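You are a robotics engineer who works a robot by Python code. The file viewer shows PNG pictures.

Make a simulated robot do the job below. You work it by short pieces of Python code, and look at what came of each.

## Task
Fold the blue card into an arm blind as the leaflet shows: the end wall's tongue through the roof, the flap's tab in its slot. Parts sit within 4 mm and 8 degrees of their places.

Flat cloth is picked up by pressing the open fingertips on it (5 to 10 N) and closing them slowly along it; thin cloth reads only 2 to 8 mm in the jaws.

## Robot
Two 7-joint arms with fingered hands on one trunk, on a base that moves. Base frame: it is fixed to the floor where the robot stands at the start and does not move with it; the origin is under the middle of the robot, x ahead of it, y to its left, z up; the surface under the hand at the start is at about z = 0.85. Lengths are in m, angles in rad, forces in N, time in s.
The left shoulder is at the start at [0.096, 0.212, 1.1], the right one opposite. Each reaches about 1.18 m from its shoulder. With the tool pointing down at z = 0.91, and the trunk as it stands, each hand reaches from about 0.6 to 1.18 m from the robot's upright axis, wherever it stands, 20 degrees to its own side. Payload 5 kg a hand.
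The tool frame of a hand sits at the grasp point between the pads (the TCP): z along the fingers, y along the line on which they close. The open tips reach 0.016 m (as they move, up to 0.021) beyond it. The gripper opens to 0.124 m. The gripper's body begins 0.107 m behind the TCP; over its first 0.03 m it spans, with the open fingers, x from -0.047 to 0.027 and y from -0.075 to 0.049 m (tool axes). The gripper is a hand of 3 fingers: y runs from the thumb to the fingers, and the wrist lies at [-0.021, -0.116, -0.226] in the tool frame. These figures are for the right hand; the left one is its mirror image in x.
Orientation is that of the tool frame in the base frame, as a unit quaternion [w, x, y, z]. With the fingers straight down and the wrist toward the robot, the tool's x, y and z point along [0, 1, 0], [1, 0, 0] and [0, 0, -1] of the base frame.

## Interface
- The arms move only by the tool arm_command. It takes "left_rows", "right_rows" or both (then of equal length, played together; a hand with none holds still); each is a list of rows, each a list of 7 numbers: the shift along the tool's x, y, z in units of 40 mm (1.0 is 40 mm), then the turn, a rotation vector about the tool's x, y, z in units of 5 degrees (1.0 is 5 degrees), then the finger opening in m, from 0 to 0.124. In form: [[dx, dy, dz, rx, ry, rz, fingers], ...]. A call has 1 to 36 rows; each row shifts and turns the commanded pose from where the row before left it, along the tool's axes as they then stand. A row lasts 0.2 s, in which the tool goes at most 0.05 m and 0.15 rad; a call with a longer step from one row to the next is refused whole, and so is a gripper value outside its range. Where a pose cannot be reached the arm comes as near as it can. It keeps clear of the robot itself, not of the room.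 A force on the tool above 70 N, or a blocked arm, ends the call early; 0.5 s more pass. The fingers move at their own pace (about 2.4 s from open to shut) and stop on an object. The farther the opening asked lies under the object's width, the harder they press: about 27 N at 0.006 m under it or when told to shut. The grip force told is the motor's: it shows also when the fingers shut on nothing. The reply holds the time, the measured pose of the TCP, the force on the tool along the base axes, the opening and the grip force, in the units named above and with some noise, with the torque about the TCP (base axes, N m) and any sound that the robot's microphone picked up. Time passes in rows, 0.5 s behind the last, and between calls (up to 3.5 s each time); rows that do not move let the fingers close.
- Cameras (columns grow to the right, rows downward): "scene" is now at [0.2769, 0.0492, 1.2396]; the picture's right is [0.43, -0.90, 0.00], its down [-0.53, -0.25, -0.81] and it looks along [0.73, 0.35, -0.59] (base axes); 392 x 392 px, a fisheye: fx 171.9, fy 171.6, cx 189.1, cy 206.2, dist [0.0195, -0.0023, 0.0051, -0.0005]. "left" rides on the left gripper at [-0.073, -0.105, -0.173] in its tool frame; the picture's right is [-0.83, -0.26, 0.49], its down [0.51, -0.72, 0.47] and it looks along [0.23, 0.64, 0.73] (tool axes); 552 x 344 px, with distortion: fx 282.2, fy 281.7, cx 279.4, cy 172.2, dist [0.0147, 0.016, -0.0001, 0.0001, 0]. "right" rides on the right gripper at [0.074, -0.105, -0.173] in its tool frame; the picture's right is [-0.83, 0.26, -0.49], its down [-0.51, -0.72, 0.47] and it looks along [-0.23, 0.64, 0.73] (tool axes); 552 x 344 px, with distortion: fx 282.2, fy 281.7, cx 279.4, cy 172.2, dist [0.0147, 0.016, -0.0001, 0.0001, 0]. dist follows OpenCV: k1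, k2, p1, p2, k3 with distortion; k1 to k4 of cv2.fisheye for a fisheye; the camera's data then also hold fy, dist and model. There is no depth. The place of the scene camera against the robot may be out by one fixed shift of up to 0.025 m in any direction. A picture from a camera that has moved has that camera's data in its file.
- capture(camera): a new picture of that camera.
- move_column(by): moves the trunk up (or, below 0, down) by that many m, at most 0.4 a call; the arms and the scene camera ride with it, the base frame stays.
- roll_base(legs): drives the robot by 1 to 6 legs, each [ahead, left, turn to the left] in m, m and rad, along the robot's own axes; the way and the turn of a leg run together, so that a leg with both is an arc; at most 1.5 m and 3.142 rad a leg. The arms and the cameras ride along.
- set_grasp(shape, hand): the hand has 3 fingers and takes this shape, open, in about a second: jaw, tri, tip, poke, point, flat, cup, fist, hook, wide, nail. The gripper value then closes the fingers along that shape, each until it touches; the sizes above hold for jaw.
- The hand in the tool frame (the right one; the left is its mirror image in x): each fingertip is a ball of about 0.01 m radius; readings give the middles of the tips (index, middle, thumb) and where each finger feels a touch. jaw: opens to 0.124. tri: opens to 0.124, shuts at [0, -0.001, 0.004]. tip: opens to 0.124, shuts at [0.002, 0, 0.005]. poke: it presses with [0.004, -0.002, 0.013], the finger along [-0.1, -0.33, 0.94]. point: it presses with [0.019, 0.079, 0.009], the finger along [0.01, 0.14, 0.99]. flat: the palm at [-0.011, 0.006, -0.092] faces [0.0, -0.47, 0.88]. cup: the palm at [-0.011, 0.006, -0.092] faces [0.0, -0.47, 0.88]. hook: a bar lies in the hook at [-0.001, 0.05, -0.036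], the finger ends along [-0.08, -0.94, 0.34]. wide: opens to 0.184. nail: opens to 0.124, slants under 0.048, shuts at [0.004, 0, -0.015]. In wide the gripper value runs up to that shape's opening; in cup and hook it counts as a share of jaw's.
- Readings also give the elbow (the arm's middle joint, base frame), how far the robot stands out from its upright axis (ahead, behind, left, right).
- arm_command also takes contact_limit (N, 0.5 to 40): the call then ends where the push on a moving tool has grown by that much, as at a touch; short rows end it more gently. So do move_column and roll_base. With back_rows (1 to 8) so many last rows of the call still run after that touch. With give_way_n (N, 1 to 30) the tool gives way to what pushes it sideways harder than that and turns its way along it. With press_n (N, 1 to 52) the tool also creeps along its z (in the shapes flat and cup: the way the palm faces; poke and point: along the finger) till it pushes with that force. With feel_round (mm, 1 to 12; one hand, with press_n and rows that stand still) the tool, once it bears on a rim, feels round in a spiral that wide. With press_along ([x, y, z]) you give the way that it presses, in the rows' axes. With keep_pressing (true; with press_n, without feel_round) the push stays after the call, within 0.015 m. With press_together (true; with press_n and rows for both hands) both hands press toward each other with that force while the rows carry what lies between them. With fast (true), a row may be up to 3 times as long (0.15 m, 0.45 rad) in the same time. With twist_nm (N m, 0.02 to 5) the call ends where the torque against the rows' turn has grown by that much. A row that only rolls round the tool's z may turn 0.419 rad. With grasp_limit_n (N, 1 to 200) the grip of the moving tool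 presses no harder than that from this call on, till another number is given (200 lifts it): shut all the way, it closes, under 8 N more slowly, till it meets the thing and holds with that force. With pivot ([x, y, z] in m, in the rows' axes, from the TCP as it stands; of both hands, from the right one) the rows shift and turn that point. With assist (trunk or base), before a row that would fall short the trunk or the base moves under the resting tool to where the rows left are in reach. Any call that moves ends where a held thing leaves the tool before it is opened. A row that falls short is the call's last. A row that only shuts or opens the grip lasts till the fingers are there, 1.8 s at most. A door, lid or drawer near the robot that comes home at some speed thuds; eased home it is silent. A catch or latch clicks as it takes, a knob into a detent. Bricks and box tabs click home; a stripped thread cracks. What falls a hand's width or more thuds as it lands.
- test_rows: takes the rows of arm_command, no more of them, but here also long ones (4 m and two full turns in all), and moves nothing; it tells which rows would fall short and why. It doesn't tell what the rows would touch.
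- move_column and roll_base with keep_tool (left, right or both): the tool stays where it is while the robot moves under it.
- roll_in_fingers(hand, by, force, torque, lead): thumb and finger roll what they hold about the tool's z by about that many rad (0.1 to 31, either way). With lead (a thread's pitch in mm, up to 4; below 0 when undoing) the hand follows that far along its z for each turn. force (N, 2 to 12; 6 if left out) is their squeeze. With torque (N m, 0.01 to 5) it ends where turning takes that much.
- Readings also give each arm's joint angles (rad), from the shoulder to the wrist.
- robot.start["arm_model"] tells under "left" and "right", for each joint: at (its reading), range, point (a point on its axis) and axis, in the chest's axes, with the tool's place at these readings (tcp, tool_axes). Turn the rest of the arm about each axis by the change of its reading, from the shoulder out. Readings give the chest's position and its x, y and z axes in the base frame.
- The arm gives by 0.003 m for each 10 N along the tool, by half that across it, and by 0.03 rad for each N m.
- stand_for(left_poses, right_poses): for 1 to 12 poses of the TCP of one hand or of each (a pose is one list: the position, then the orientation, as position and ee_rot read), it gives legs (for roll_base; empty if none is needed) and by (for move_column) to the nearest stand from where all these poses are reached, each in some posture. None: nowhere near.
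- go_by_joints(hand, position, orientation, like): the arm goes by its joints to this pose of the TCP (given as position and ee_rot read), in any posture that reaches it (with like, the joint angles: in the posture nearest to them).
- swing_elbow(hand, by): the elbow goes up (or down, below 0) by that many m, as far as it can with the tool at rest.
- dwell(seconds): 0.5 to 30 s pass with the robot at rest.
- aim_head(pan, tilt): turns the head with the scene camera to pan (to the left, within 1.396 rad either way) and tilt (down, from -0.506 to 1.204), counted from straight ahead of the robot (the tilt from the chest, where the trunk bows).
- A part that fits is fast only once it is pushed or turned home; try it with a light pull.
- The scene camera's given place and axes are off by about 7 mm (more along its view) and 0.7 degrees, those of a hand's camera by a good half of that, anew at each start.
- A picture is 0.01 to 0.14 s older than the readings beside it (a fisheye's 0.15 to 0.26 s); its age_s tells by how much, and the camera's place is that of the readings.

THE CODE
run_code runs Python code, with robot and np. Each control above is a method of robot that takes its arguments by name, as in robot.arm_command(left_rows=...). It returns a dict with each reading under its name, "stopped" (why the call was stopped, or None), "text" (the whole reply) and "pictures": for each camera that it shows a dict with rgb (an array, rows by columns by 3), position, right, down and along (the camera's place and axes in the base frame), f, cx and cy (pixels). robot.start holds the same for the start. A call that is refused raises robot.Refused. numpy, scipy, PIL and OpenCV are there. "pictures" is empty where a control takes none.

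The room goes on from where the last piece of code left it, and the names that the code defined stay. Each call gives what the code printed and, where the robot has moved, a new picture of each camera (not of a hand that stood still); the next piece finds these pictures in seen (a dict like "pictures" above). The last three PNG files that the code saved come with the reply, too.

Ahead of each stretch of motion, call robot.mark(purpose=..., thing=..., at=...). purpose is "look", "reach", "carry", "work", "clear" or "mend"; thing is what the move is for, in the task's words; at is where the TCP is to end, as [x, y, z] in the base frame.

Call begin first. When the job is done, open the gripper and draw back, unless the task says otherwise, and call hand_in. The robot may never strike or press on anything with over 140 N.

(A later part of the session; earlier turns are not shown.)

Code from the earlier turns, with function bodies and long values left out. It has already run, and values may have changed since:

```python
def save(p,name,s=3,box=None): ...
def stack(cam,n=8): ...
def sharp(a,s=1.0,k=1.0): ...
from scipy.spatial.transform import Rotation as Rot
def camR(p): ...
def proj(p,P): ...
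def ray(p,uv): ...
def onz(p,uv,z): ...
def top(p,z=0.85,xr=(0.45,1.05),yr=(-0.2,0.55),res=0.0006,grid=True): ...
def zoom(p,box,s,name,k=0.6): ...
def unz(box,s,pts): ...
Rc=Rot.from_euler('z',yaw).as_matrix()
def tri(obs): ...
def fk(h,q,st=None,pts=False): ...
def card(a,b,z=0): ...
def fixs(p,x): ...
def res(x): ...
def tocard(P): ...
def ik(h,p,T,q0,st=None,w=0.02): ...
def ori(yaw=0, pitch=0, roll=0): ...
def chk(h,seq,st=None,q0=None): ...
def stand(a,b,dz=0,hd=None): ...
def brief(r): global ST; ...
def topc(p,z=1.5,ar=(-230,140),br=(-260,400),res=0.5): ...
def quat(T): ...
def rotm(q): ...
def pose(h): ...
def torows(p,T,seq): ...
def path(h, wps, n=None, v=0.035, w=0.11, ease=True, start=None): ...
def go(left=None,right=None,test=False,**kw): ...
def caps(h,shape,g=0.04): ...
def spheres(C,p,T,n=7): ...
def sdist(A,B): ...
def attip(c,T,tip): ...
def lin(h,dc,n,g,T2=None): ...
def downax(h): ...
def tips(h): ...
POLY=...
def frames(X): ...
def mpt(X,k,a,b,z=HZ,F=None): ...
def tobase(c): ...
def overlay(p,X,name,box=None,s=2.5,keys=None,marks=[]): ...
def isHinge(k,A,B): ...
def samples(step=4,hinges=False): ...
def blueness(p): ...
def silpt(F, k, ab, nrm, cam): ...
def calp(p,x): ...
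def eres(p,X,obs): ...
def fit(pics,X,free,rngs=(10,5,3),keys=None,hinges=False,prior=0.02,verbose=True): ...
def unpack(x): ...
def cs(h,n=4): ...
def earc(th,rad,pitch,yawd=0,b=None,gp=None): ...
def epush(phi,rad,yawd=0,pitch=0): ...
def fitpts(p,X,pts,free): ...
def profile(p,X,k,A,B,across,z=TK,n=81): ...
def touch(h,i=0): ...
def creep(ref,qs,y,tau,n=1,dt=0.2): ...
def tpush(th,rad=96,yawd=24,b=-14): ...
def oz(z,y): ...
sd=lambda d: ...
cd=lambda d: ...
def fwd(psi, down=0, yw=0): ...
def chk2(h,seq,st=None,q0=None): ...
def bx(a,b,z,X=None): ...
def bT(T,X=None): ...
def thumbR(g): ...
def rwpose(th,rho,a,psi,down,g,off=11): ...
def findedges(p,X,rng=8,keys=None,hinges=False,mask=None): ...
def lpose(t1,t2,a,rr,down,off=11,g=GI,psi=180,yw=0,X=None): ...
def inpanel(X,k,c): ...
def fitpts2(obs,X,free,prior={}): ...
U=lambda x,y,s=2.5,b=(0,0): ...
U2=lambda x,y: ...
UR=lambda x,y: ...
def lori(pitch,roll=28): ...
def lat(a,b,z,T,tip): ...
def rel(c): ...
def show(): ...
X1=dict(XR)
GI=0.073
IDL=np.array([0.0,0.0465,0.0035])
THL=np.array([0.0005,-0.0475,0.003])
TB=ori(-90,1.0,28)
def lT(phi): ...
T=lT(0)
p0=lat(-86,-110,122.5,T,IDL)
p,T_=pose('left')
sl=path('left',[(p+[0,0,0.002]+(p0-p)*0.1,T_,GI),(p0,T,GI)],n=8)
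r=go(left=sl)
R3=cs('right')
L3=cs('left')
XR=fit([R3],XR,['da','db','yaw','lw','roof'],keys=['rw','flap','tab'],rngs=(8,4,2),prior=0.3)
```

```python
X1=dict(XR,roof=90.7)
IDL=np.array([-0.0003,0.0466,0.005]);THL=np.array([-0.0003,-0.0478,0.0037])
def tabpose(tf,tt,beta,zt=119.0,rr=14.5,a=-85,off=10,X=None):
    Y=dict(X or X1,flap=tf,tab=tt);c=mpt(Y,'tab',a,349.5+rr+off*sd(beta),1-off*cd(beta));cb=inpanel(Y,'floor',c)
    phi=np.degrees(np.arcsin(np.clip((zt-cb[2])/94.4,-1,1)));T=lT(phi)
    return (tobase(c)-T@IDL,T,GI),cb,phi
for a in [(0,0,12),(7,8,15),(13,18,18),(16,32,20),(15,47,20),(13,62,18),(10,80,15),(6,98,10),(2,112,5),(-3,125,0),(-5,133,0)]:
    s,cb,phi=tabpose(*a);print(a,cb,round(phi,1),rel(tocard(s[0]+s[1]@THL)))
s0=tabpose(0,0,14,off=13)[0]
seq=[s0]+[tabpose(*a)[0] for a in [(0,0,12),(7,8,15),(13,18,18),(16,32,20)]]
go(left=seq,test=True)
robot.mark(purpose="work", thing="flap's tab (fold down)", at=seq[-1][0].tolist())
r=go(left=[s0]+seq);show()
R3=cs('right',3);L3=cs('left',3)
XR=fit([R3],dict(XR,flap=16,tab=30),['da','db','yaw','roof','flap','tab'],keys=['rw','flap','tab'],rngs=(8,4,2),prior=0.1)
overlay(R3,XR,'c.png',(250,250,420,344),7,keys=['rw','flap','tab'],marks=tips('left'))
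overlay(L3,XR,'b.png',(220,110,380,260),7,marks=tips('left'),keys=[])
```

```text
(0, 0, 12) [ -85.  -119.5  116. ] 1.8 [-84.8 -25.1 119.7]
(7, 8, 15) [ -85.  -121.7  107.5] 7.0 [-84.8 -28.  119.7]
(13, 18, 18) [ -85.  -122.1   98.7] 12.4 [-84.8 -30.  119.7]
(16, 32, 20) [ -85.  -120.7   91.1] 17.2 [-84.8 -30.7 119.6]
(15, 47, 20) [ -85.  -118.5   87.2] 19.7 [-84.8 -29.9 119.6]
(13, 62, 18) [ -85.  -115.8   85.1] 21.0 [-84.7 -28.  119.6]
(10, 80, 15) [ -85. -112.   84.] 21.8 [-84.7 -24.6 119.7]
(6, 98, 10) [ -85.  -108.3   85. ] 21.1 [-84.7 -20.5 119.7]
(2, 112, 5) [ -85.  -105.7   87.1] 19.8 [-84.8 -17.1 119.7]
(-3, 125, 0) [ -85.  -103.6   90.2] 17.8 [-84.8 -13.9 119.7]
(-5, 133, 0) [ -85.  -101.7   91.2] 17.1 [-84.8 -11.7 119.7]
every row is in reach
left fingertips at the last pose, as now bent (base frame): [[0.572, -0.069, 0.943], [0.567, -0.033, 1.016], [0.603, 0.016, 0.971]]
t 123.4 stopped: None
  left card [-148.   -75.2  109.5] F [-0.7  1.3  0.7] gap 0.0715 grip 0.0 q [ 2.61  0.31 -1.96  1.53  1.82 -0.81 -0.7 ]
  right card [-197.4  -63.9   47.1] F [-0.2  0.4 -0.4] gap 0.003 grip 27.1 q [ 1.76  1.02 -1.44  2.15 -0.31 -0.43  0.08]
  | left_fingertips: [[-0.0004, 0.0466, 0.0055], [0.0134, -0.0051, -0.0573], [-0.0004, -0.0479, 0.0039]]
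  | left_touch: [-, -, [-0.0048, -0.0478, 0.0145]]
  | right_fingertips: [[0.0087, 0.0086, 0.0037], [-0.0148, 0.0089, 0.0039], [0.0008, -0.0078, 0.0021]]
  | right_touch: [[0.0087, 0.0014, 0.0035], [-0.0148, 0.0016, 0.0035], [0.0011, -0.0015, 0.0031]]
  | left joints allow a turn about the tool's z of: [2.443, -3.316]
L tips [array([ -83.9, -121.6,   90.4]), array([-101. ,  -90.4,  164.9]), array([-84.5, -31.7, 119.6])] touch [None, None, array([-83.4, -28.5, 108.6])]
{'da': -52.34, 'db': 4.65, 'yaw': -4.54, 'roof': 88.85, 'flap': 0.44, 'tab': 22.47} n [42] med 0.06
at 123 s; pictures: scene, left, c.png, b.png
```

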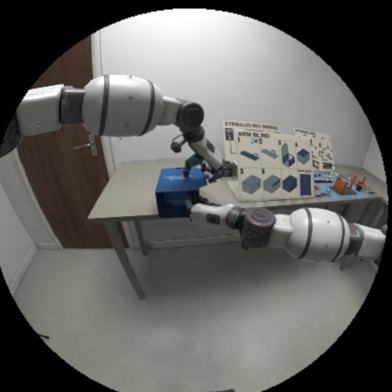

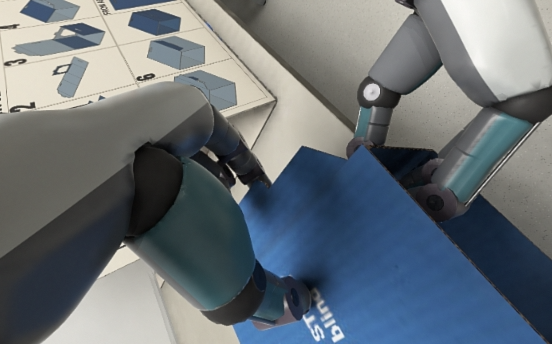

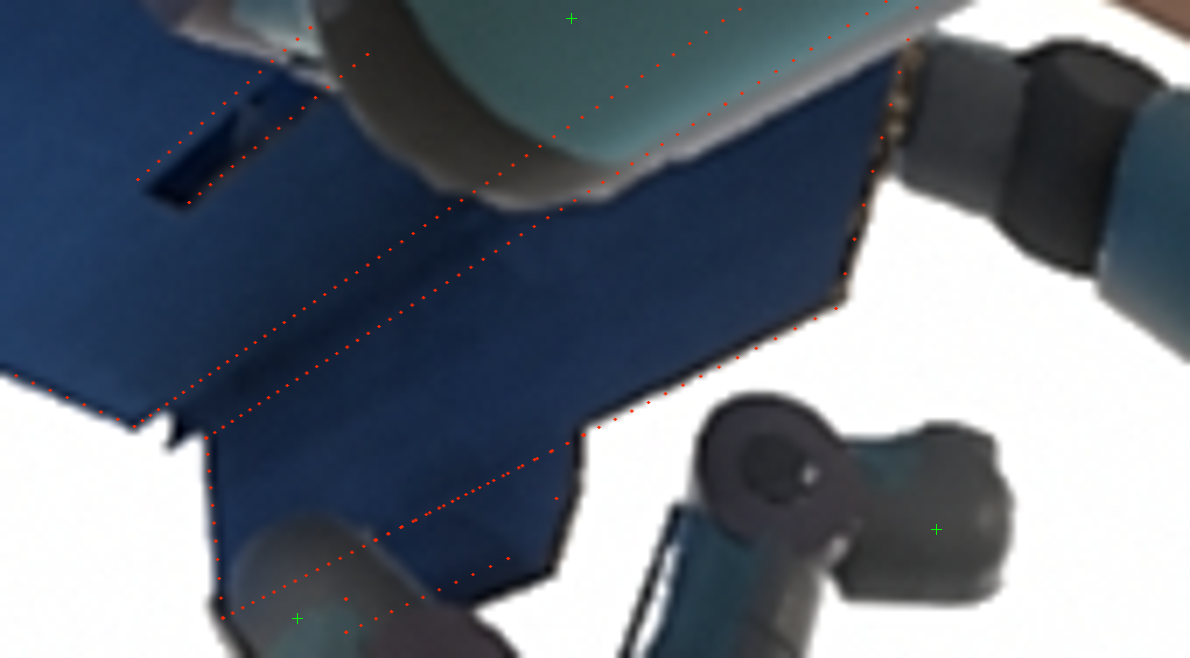

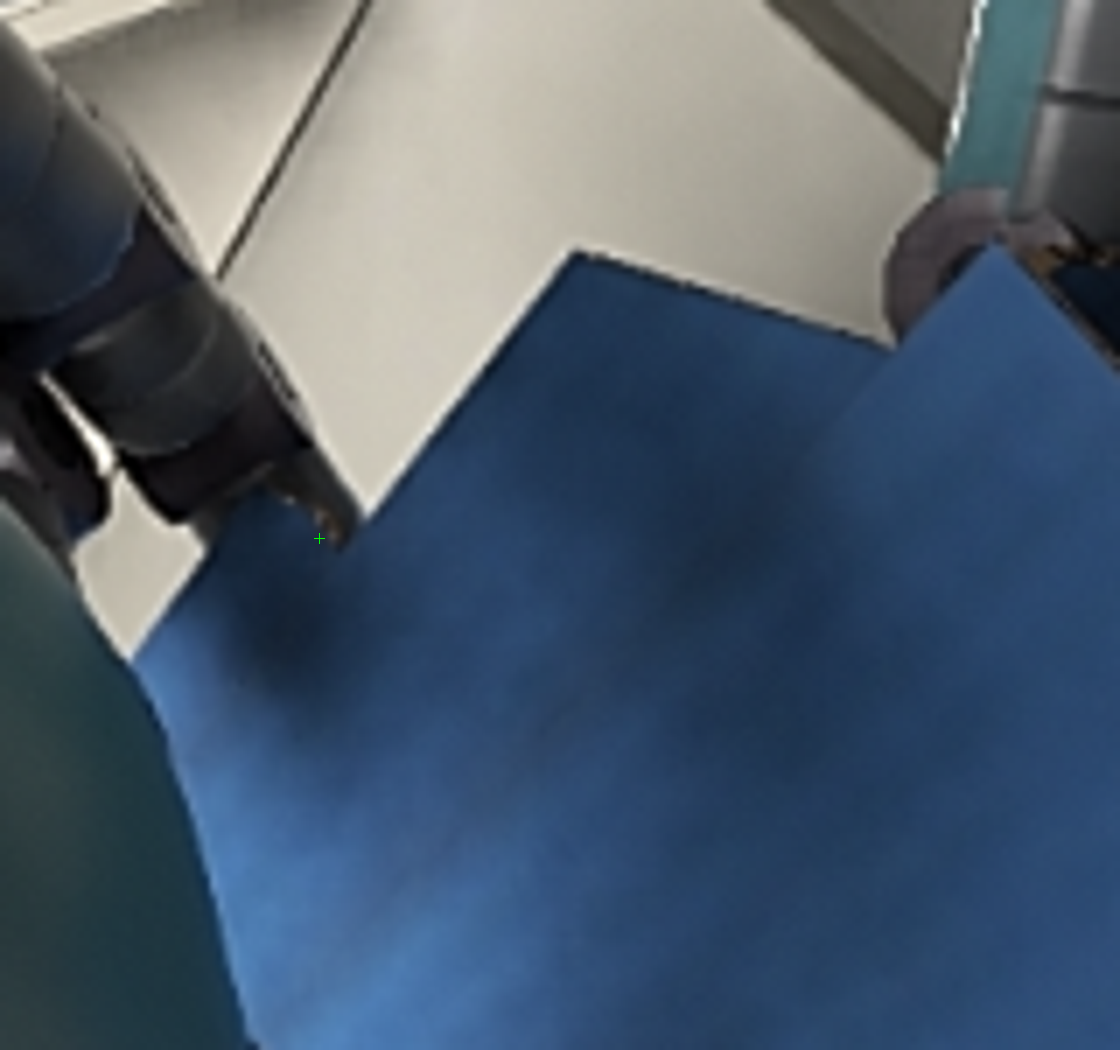

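```python
UC=lambda x,y:U(x,y,7,(250,250))
obs=[(R3,('rw',12,-172.5),UC(135,428)),(R3,('flap',-1,320),UC(205,438)),(R3,('flap',-18,349.5),UC(215,608)),(R3,('tab',-103,364),UC(555,573)),(R3,('tab',-108.5,349.5),UC(582,428)),(R3,('flap',-152,349.5),UC(845,300)),(R3,('rw',-60.5,-138.5,0),UC(143,190)),(R3,('rw',-60.5,-146.5,0),UC(185,209))]
XF=fitpts2(obs,dict(X1,flap=3,tab=5),['da','db','dz','roof','flap','tab'],dict(da=2,db=2,dz=1))
overlay(R3,XF,'c.png',(250,250,420,344),7,keys=['rw','flap','tab'],marks=tips('left'))
# where is the left index as the right camera sees it
for n,uv in dict(index=UC(312,590),middle=UC(935,515)).items():
    c=tips('left')[0 if n=='index' else 1];d=ray(R3,uv)[0];o=np.array(R3['position']);t=(tobase(c)-o)@d
    print(n,np.round(tocard(o+d*t)-c,1))
```

```text
{'da': -55.65, 'db': 3.94, 'dz': -0.88, 'roof': 89.07, 'flap': 2.06, 'tab': -2.54} [ 0.4 -0.5  0.3 -0.4  0.5  0.9 -0.6  1.4  0.2  0.1 -0.8 -0.1 -0.3 -1.2
  1.  -0.6 -0.   0.4 -0.3]
index [-1.1  2.9  0.5]
middle [-0.3  1.4 -0.4]
at 123 s; pictures: c.png
```

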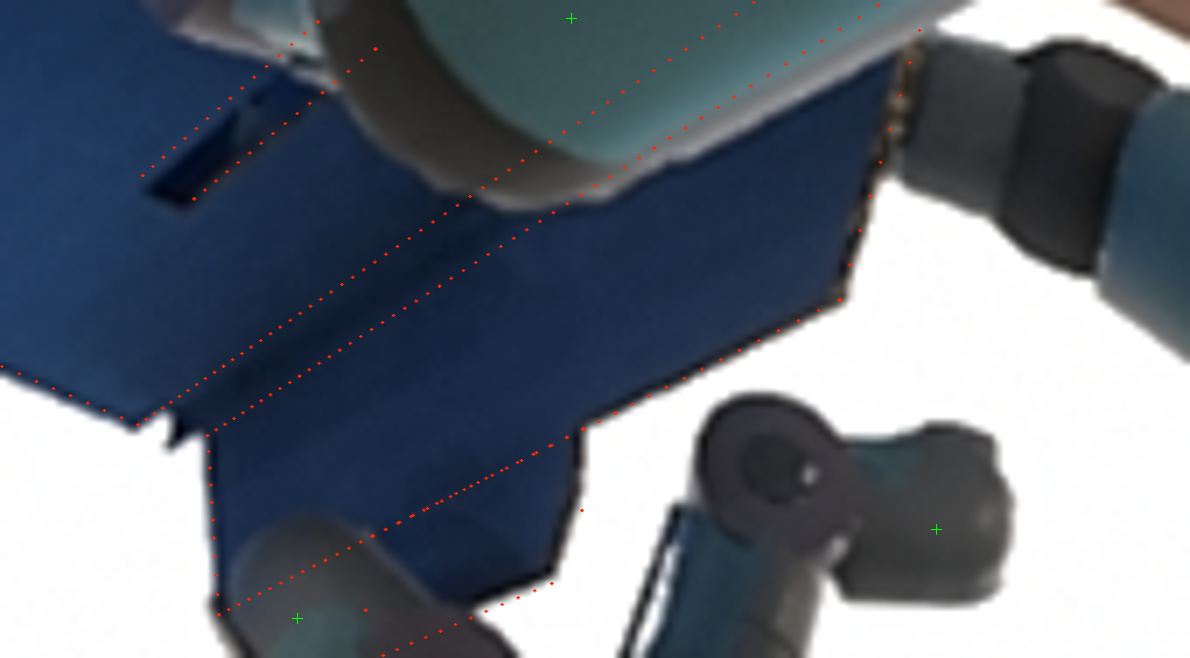

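```python
X1=dict(XF,roof=90.7,flap=0,tab=0,dz=-0.3,db=3.3)
def ipose(b,z,a=-85,zt=119.0):
    phi=np.degrees(np.arcsin(np.clip((zt-z)/94.4,-1,1)));T=lT(phi);return (bx(a,b,z)-T@IDL,T,GI)
print(rel(tips('left')[0]))
seq=[ipose(*a) for a in [(-129,93),(-131,101),(-130,111),(-125,119),(-118,121),(-114,119),(-114,113),(-115,107),(-115.5,103)]]
robot.mark(purpose="mend", thing="flap's tab (fold down)", at=seq[-1][0].tolist())
r=go(left=seq+[seq[-1]]*2);show()
R3=cs('right',3);L3=cs('left',3)
overlay(R3,dict(XF,flap=15,tab=15,roof=90.7),'c.png',(250,250,420,344),7,keys=['rw','flap','tab'],marks=tips('left'))
zoom(R3,(250,250,420,344),7,'a.png')
overlay(L3,XR,'b.png',(220,110,380,260),7,marks=tips('left'),keys=[])
```

```text
[ -83.8 -122.7   90.4]
t 126.6 stopped: None
  left card [-147.6  -66.   115.6] F [ 0.1 -0.6  0.8] gap 0.0714 grip 0.0 q [ 2.55  0.4  -1.9   1.56  1.84 -0.74 -0.74]
  right card [-197.4  -63.7   47. ] F [-0.5  0.3 -0.8] gap 0.0031 grip 27.1 q [ 1.75  1.01 -1.44  2.14 -0.31 -0.43  0.08]
  | left_mean force: [-0.17, -0.37, 1.0]
  | left_fingertips: [[0.0008, 0.0467, 0.0043], [0.0134, -0.0051, -0.0573], [-0.0004, -0.0479, 0.0039]]
  | left_touch: [[-0.0035, 0.0442, 0.0122], -, -]
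  | right_mean force: [0.38, 0.14, -0.91]
  | right_fingertips: [[0.0087, 0.0086, 0.0037], [-0.0148, 0.0089, 0.0039], [0.0008, -0.0078, 0.0021]]
  | right_touch: [[0.0072, 0.0008, 0.0028], [-0.0159, 0.0007, 0.0031], [0.0013, -0.0003, 0.0029]]
  | left joints allow a turn about the tool's z of: [2.443, -0.349]
L tips [array([ -84.1, -116. ,  104.3]), array([-101.1,  -74.4,  172.1]), array([-84.2, -22.6, 119.3])] touch [array([ -84.2, -112.1,   95.8]), None, None]
at 127 s; pictures: scene, left, c.png, a.png, b.png
```

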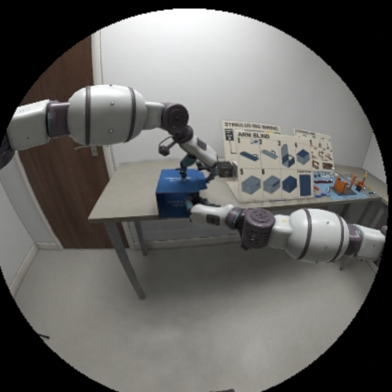

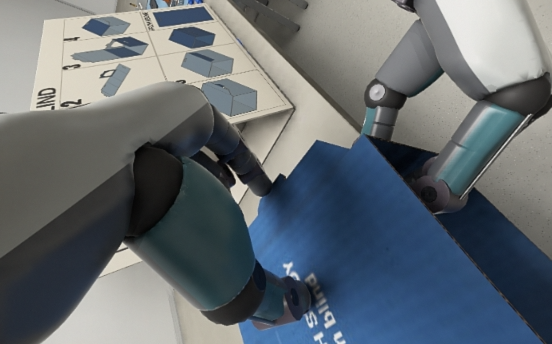

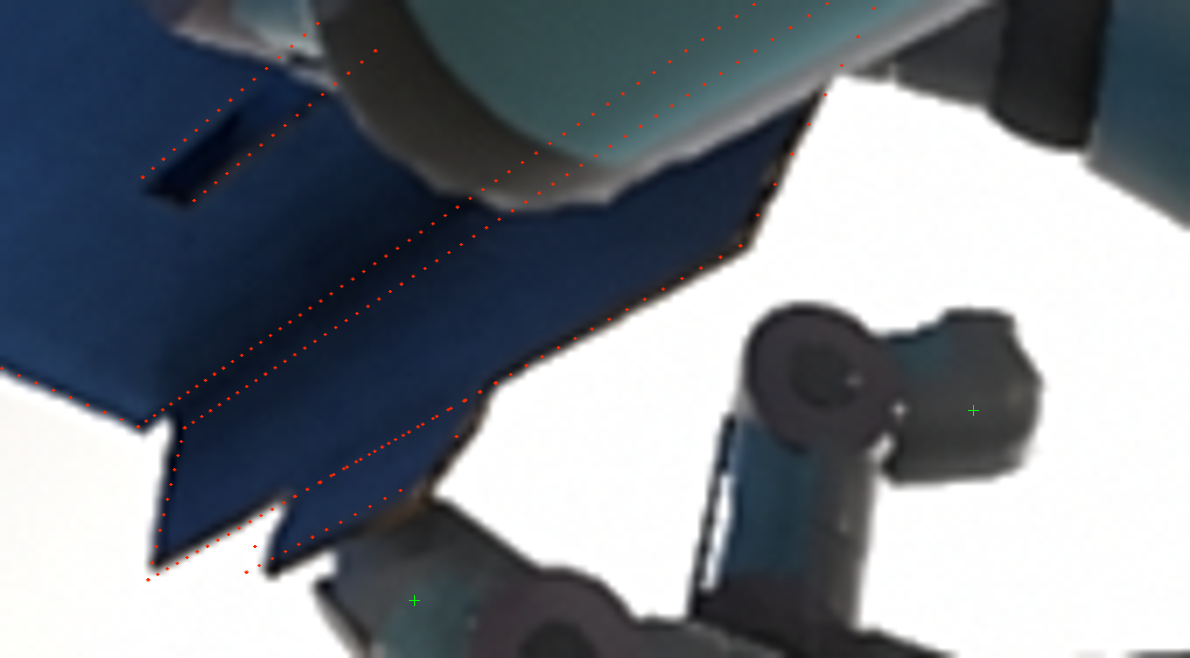

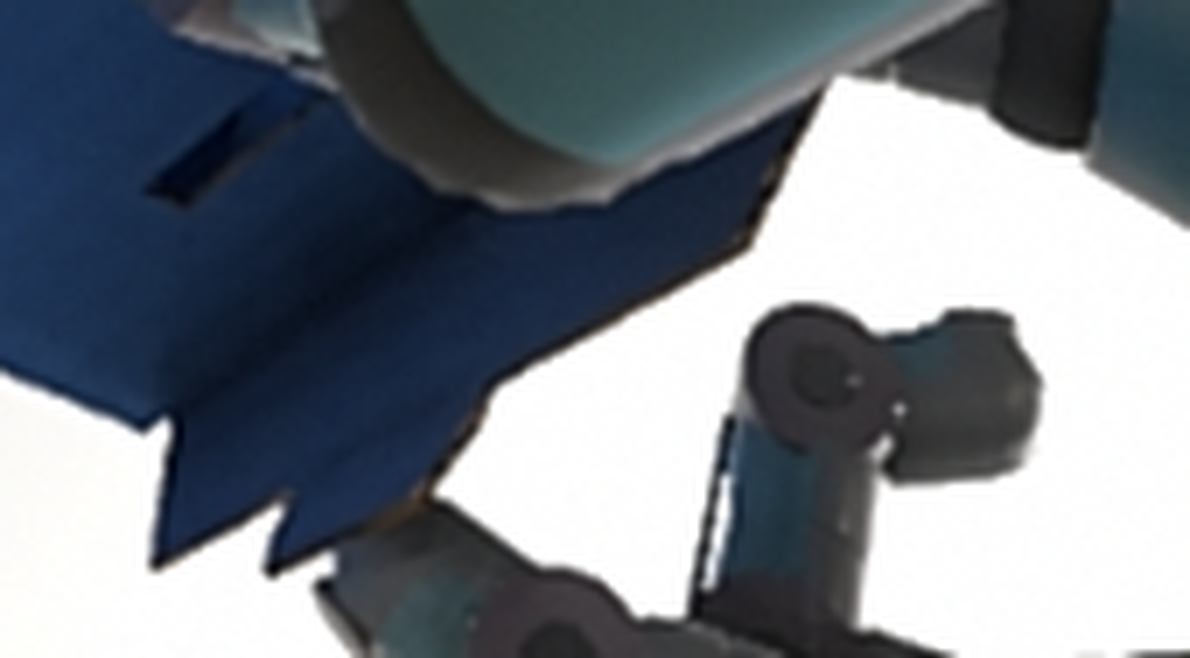

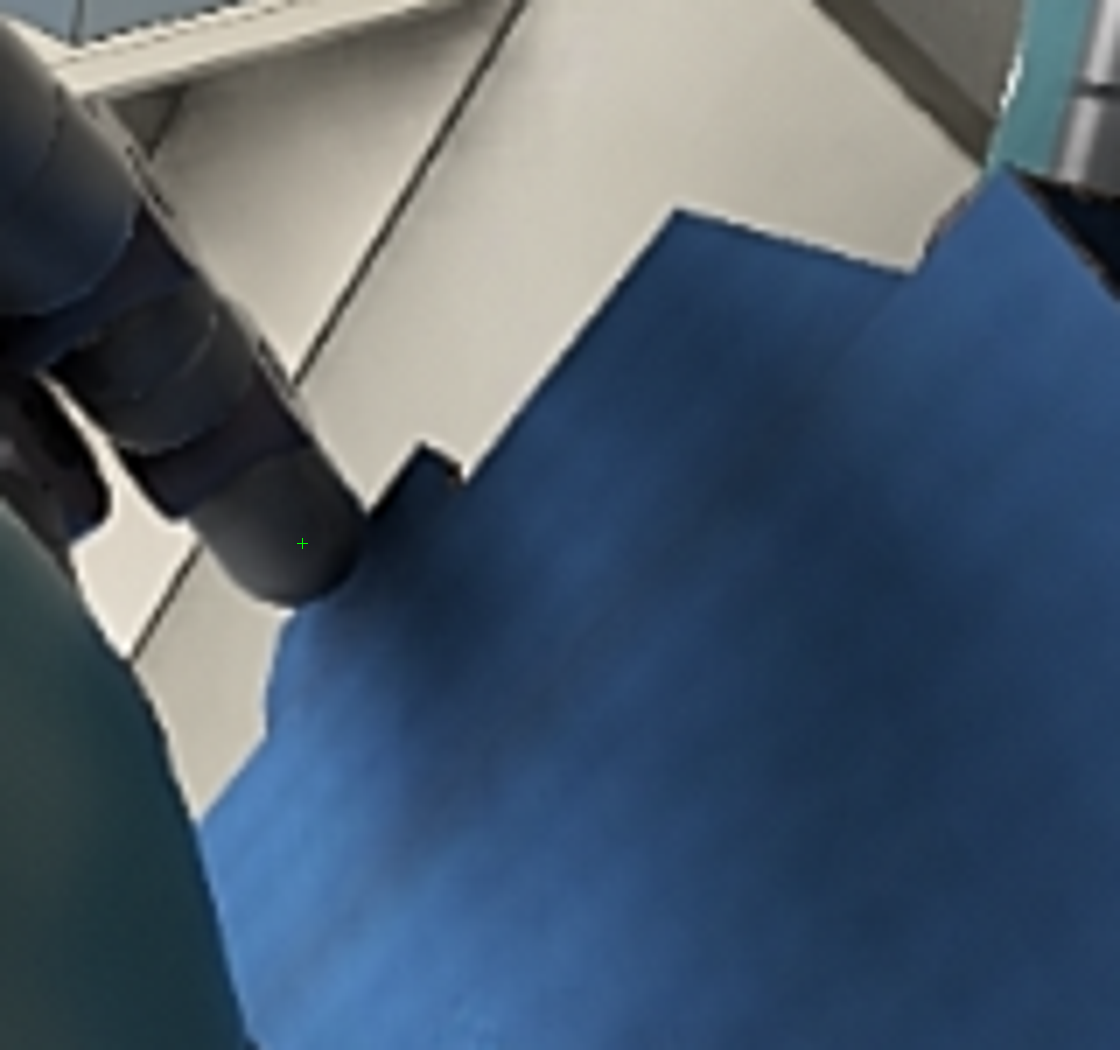

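```python
POLY['tab']=[[(-61.5,349.5),(-61.5,357.5),(-67,363.6),(-103,363.6),(-108.5,357.5),(-108.5,349.5)]]
_samples=samples
def samples(step=2.5,hinges=False): return _samples(step,hinges)
obs=[(R3,('rw',12,-172.5),UC(143,431)),(R3,('flap',-1,320),UC(174,424)),(R3,('flap',-18,349.5),UC(155,570)),(R3,('tab',-103,363.6),UC(424,505)),(R3,('tab',-108.5,349.5),UC(493,385)),(R3,('flap',-152,349.5),UC(750,247)),(R3,('tab',-67,363.6),UC(272,575))]
XF=fitpts2(obs,dict(X1,flap=14,tab=10),['da','db','dz','flap','tab'],dict(da=2,db=2,dz=1))
XF=fit([R3],XF,['da','db','dz','flap','tab'],keys=['rw','flap','tab'],rngs=(3,2),prior=0.1)
overlay(R3,XF,'c.png',(250,250,420,344),7,keys=['rw','flap','tab'],marks=tips('left')+0)
print(inpanel(XF,'tab',touch('left')[0]),inpanel(XF,'tab',tips('left')[0]))
```

```text
{'da': -54.73, 'db': 4.82, 'dz': -0.52, 'flap': 13.45, 'tab': 7.26} [-0.6 -1.2  1.6 -0.  -0.2  1.1 -0.1 -0.3  1.1 -0.5 -0.8 -0.2 -0.6  1.1
  0.2  0.4 -0.1]
{'da': -51.94, 'db': 5.44, 'dz': -0.81, 'flap': 10.65, 'tab': 14.58} n [66] med 0.07
[-8.770e+01  3.625e+02 -2.000e-01] [-87.6 362.4  -9.5]
at 127 s; pictures: c.png
```

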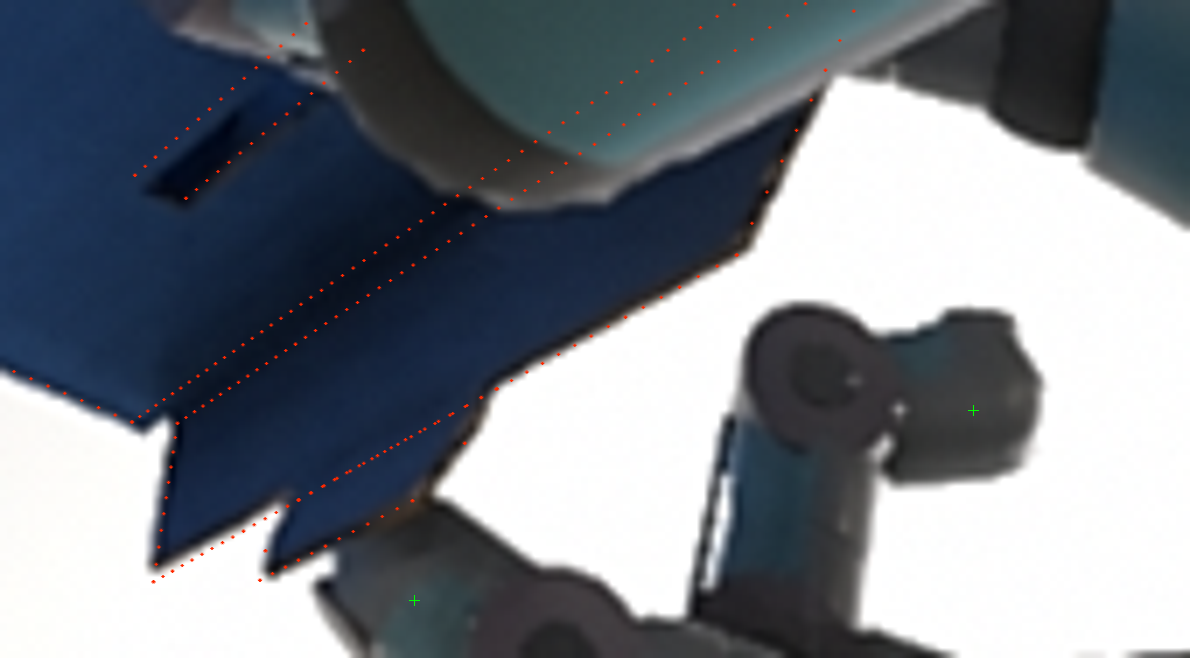

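```python
H1=np.array([-71.2,106.3]);RB=9.0;LT=14.1;LF=29.5
def ball(tf,tt,u):
    g=tf+tt;t=np.array([-cd(g),-sd(g)]);n=np.array([-sd(g),cd(g)]);H2=H1+LF*np.array([-cd(tf),-sd(tf)])
    if u>0:
        be=np.degrees(u/RB);return H2+LT*t+n+RB*(cd(be)*n+sd(be)*t)
    return H2+(LT+u)*t+(1+RB)*n
def phi_of(z,zt=119.0): return np.degrees(np.arcsin((zt-z)/94.4))
def rollpath(angles,u0,slip=0):
    out=[];g0=sum(angles[0]);ph0=phi_of(ball(*angles[0],u0)[1])
    for i,(tf,tt) in enumerate(angles):
        u=u0
        for _ in range(5):
            c=ball(tf,tt,u);u=u0-RB*np.radians((tf+tt-g0)-(phi_of(c[1])-ph0))+slip*i/(len(angles)-1)
        out.append((c[0],c[1]));print((tf,tt),'u %.1f'%u,np.round(c,1))
    return out
pts=rollpath([(12,12),(15,22),(16,34),(16,47),(15,60),(14,72),(13,80)],3.7,slip=0.5)
seq=[ipose(*a) for a in pts]
robot.mark(purpose="work", thing="flap's tab (fold down)", at=seq[-1][0].tolist())
r=go(left=seq+[seq[-1]]*2);show()
R3=cs('right',3);L3=cs('left',3)
overlay(R3,dict(XF,flap=13,tab=80),'c.png',(250,250,420,344),7,keys=['rw','flap','tab'],marks=tips('left'))
zoom(R3,(250,250,420,344),7,'a.png')
overlay(L3,XR,'b.png',(220,110,380,260),7,marks=tips('left'),keys=[])
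```

```text
(12, 12) u 3.7 [-120.   101.4]
(15, 22) u 2.2 [-118.6   96.6]
(16, 34) u 0.6 [-116.6   93.3]
(16, 47) u -1.2 [-114.3   91.2]
(15, 60) u -2.9 [-112.3   90.4]
(14, 72) u -4.5 [-110.5   90.3]
(13, 80) u -5.6 [-109.5   90.6]
t 128.8 stopped: None
  left card [-147.8  -61.8  109.1] F [ 1.7 -2.2  0.3] gap 0.0717 grip 0.0 q [ 2.61  0.34 -1.96  1.54  1.82 -0.83 -0.72]
  right card [-198.1  -64.    46.8] F [-1.3  1.5  0.6] gap 0.0032 grip 27.1 q [ 1.76  1.02 -1.44  2.15 -0.3  -0.43  0.07]
  | left_mean force: [0.27, -2.62, 1.02]
  | left_fingertips: [[-0.0004, 0.0471, 0.0051], [0.0134, -0.0051, -0.0573], [-0.0004, -0.0479, 0.0039]]
  | left_touch: [[-0.0034, 0.0422, 0.0102], -, -]
  | right_mean force: [-0.23, 2.24, -0.31]
  | right_fingertips: [[0.0087, 0.0086, 0.0037], [-0.0154, 0.0091, 0.0042], [0.0008, -0.0078, 0.0021]]
  | right_touch: [[0.0082, 0.0009, 0.0023], [-0.0161, 0.0007, 0.0039], [0.0009, -0.0009, 0.0028]]
  | left joints allow a turn about the tool's z of: [2.443, -3.316]
L tips [array([ -84.9, -109.7,   90. ]), array([-101.6,  -78.5,  164.5]), array([-85.2, -19.5, 119.7])] touch [array([ -85.1, -103.3,   85.9]), None, None]
at 129 s; pictures: scene, left, c.png, a.png, b.png
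```

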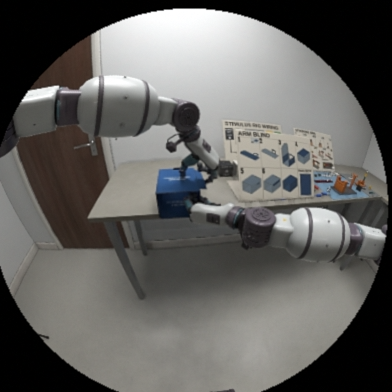

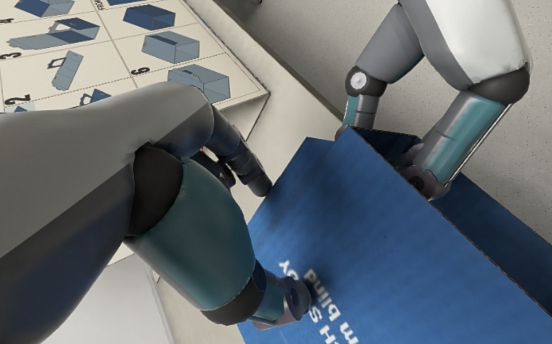

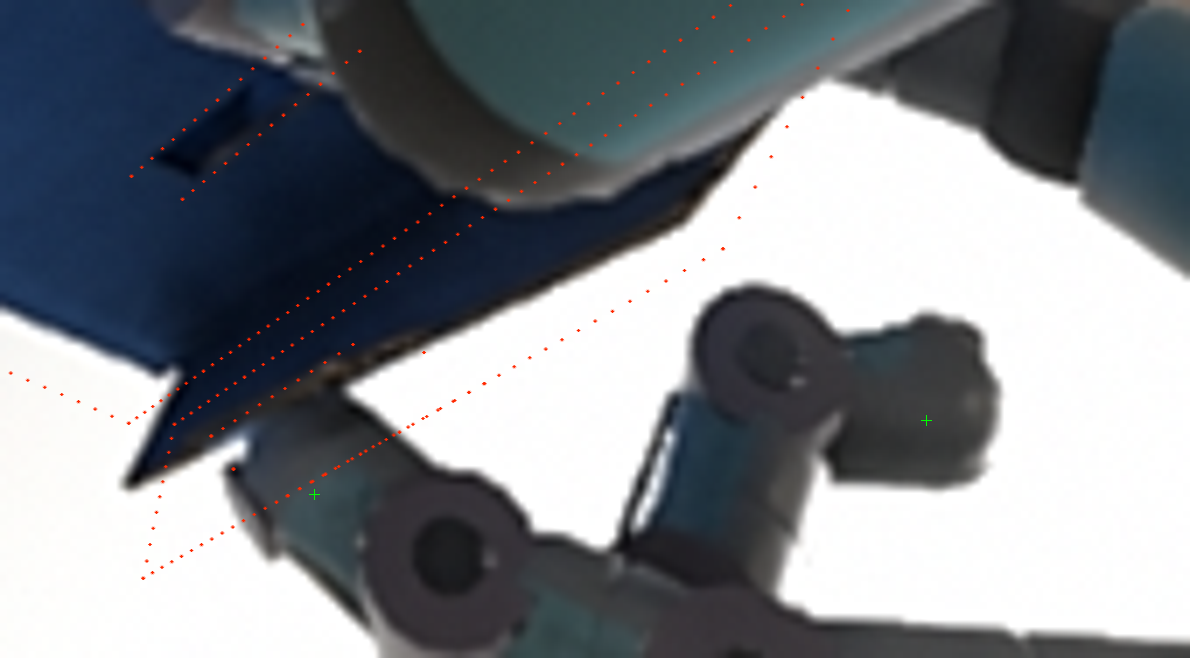

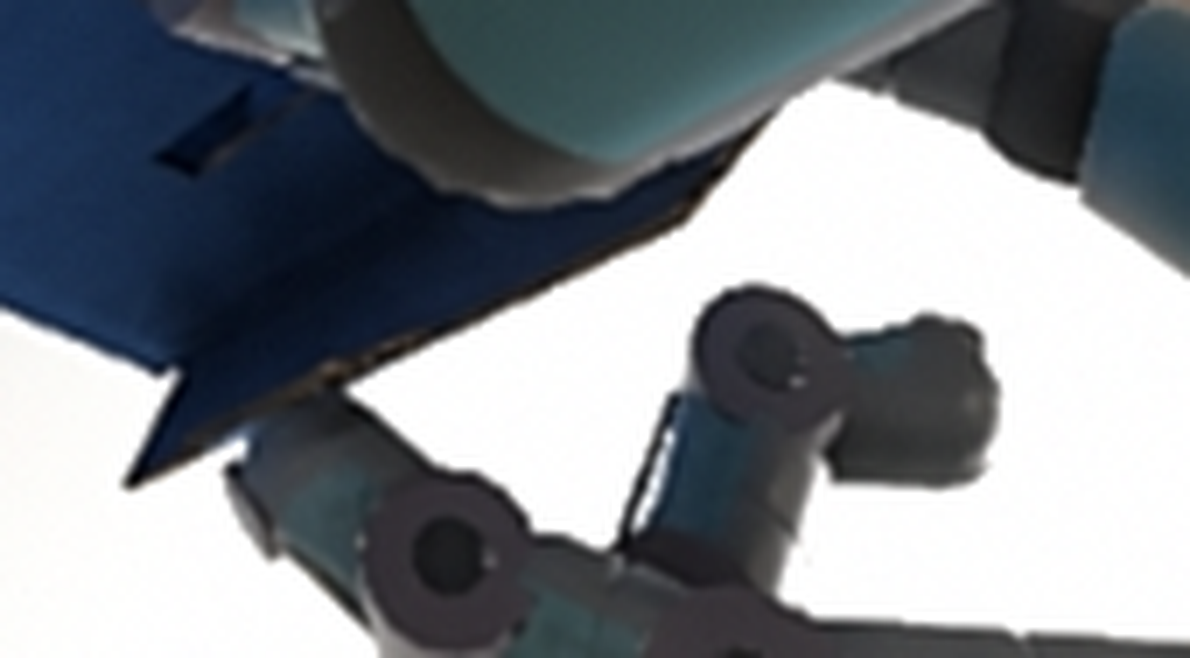

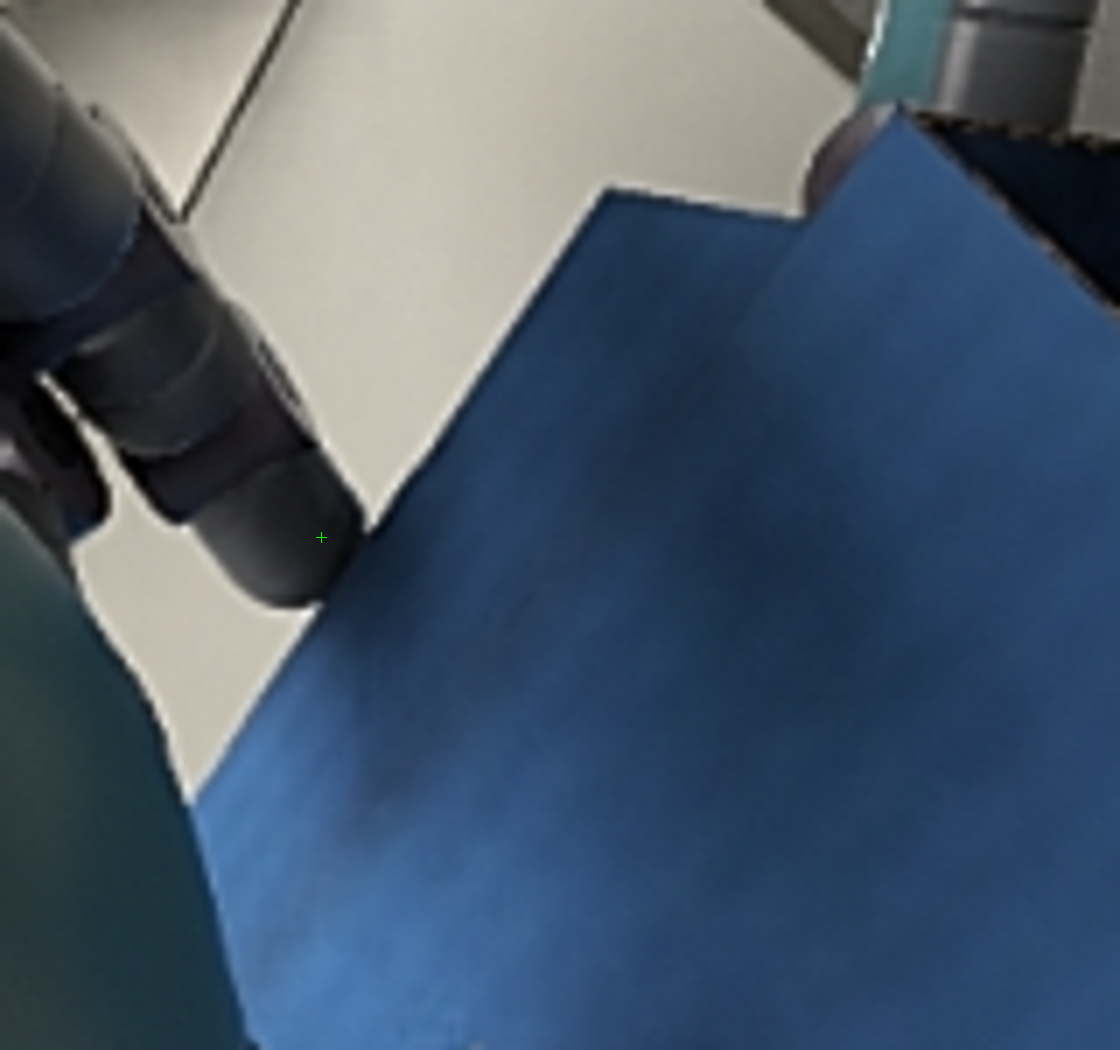

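```python
obs=[(R3,('rw',12,-172.5),UC(160,372)),(R3,('flap',-1,320),UC(181,376)),(R3,('flap',-18,349.5),UC(128,487)),(R3,('flap',-152,349.5),UC(690,215)),(R3,('rw',-60.5,-138.5,0),UC(153,158)),(R3,('rw',-60.5,-146.5,0),UC(195,176)),(R3,('tab',-108.5,349.5),UC(450,330)),(R3,('tab',-103,363.6),UC(325,372))]
XF=fitpts2(obs,dict(X1,flap=22,tab=45,yaw=0),['da','db','dz','yaw','flap','tab'],dict(da=1,db=4,dz=1))
XG=fit([R3],XF,['da','db','dz','yaw','flap'],keys=['rw','flap'],rngs=(3,2),prior=0.2)
overlay(R3,XF,'c.png',(190,150,420,344),5,keys=['rw','flap','tab'],marks=tips('left'))
for X in (XF,XG):
    print(inpanel(X,'tab',touch('left')[0]),inpanel(X,'tab',tips('left')[0]),'H1',rel(mpt(X,'flap',-85,320)),[inpanel(X,'rw',c) for c in touch('right')])
overlay(L3,XF,'b.png',(220,110,552,344),4,marks=tips('left'),keys=['roof','flap','tab','rw'])
```

```text
{'da': -56.85, 'db': 8.82, 'dz': 0.63, 'yaw': -1.34, 'flap': 25.55, 'tab': 31.73} [-1.2 -0.2  2.1 -0.2  0.   1.6 -1.3 -0.2 -0.4 -0.9  0.8 -0.2  0.2  0.2
  0.1 -0.  -0.6  0.7  0.5]
{'da': -58.27, 'db': 7.66, 'dz': -0.75, 'yaw': -0.53, 'flap': 25.15} n [53] med 0.11
[-89.5 361.6  -1.8] [-89.6 361.6  -9.5] H1 [-82.6 -67.6 107.3] [array([-138. , -106.1,   -2.2]), array([-134.1, -130.2,   -2.3]), array([-136.6, -113.4,   -3.9])]
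[-89.6 359.9  -1.4] [-89.8 359.9  -9. ] H1 [-82.9 -68.7 105.9] [array([-137.6, -107.5,   -0.3]), array([-133.8, -131.6,   -0.5]), array([-136.3, -114.8,   -2.1])]
at 129 s; pictures: c.png, b.png
```

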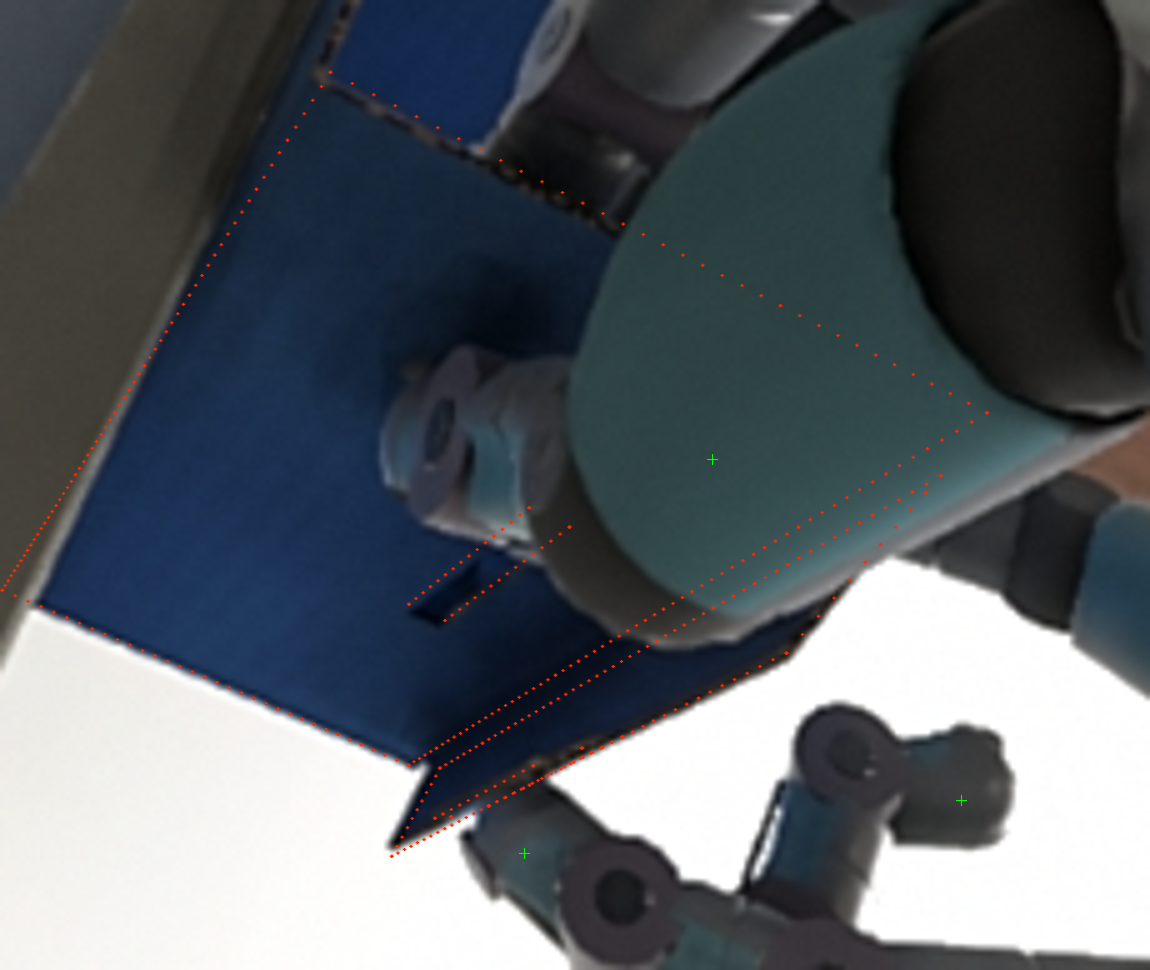

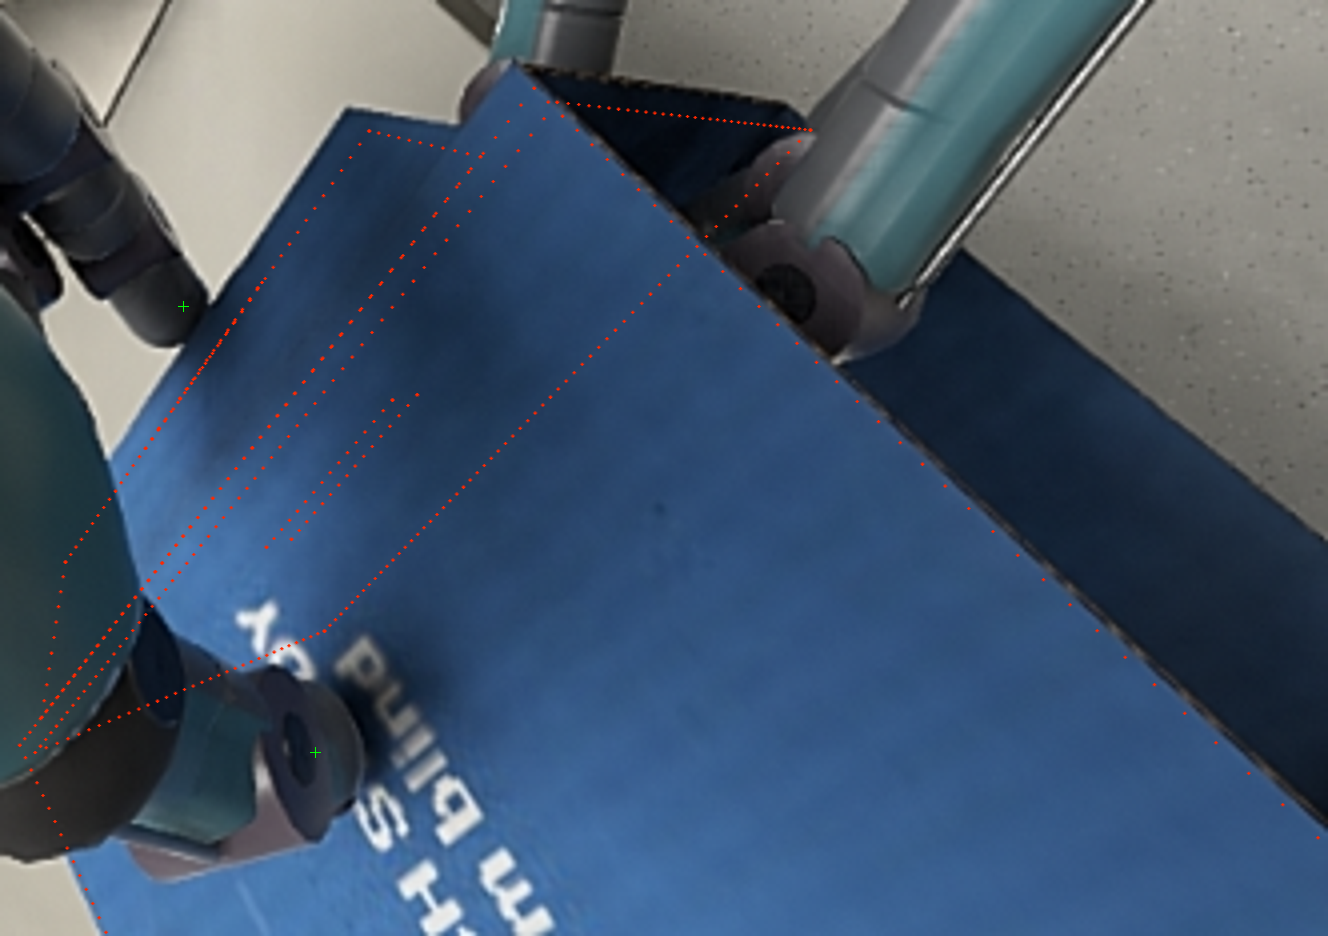

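```python
seq=[ipose(*a) for a in [(-113.5,91),(-118,94),(-121.5,99),(-123,104)]]
robot.mark(purpose="work", thing="flap's tab (fold down)", at=seq[-1][0].tolist())
r=go(left=seq);show()
R3=cs('right',3);L3=cs('left',3)
XF=fit([R3],dict(XG,flap=8,tab=12,yaw=-3.5,db=5,da=-56),['da','db','dz','yaw','roof','flap','tab'],keys=['rw','flap','tab'],rngs=(8,4,2),prior=0.1)
overlay(R3,XF,'c.png',(250,250,420,344),7,keys=['rw','flap','tab'],marks=tips('left'))
zoom(R3,(250,250,420,344),7,'a.png')
print(inpanel(XF,'tab',tips('left')[0]),'H1',rel(mpt(XF,'flap',-85,320)))
```

```text
t 130.1 stopped: None
  left card [-149.2  -73.4  118.4] F [-0.4  0.8  0.5] gap 0.0718 grip 0.1 q [ 2.56  0.39 -1.89  1.56  1.85 -0.75 -0.74]
  right card [-197.7  -64.2   46.8] F [0.8 0.6 0.7] gap 0.0032 grip 26.8 q [ 1.76  1.02 -1.44  2.15 -0.3  -0.43  0.07]
  | left_fingertips: [[-0.0013, 0.0452, 0.005], [0.0134, -0.0051, -0.0573], [-0.0004, -0.0479, 0.0039]]
  | right_fingertips: [[0.0084, 0.0068, 0.003], [-0.0154, 0.0091, 0.0042], [0.0008, -0.0078, 0.0021]]
  | right_touch: [[0.0076, 0.0006, 0.0027], [-0.0161, 0.0011, 0.0037], [0.0006, -0.0016, 0.0035]]
  | left joints allow a turn about the tool's z of: [2.443, -0.349]
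L tips [array([ -86.7, -121.9,  105.9]), array([-101.9,  -81.6,  175. ]), array([-85.1, -30.1, 121.8])] touch []
{'da': -54.38, 'db': 8.93, 'dz': 3.37, 'yaw': -1.1, 'roof': 90.46, 'flap': 6.51, 'tab': 19.39} n [71] med 0.09
[-95.1 372.4  -8.5] H1 [-79.8 -67.3 110.6]
at 130 s; pictures: scene, left, c.png, a.png
```

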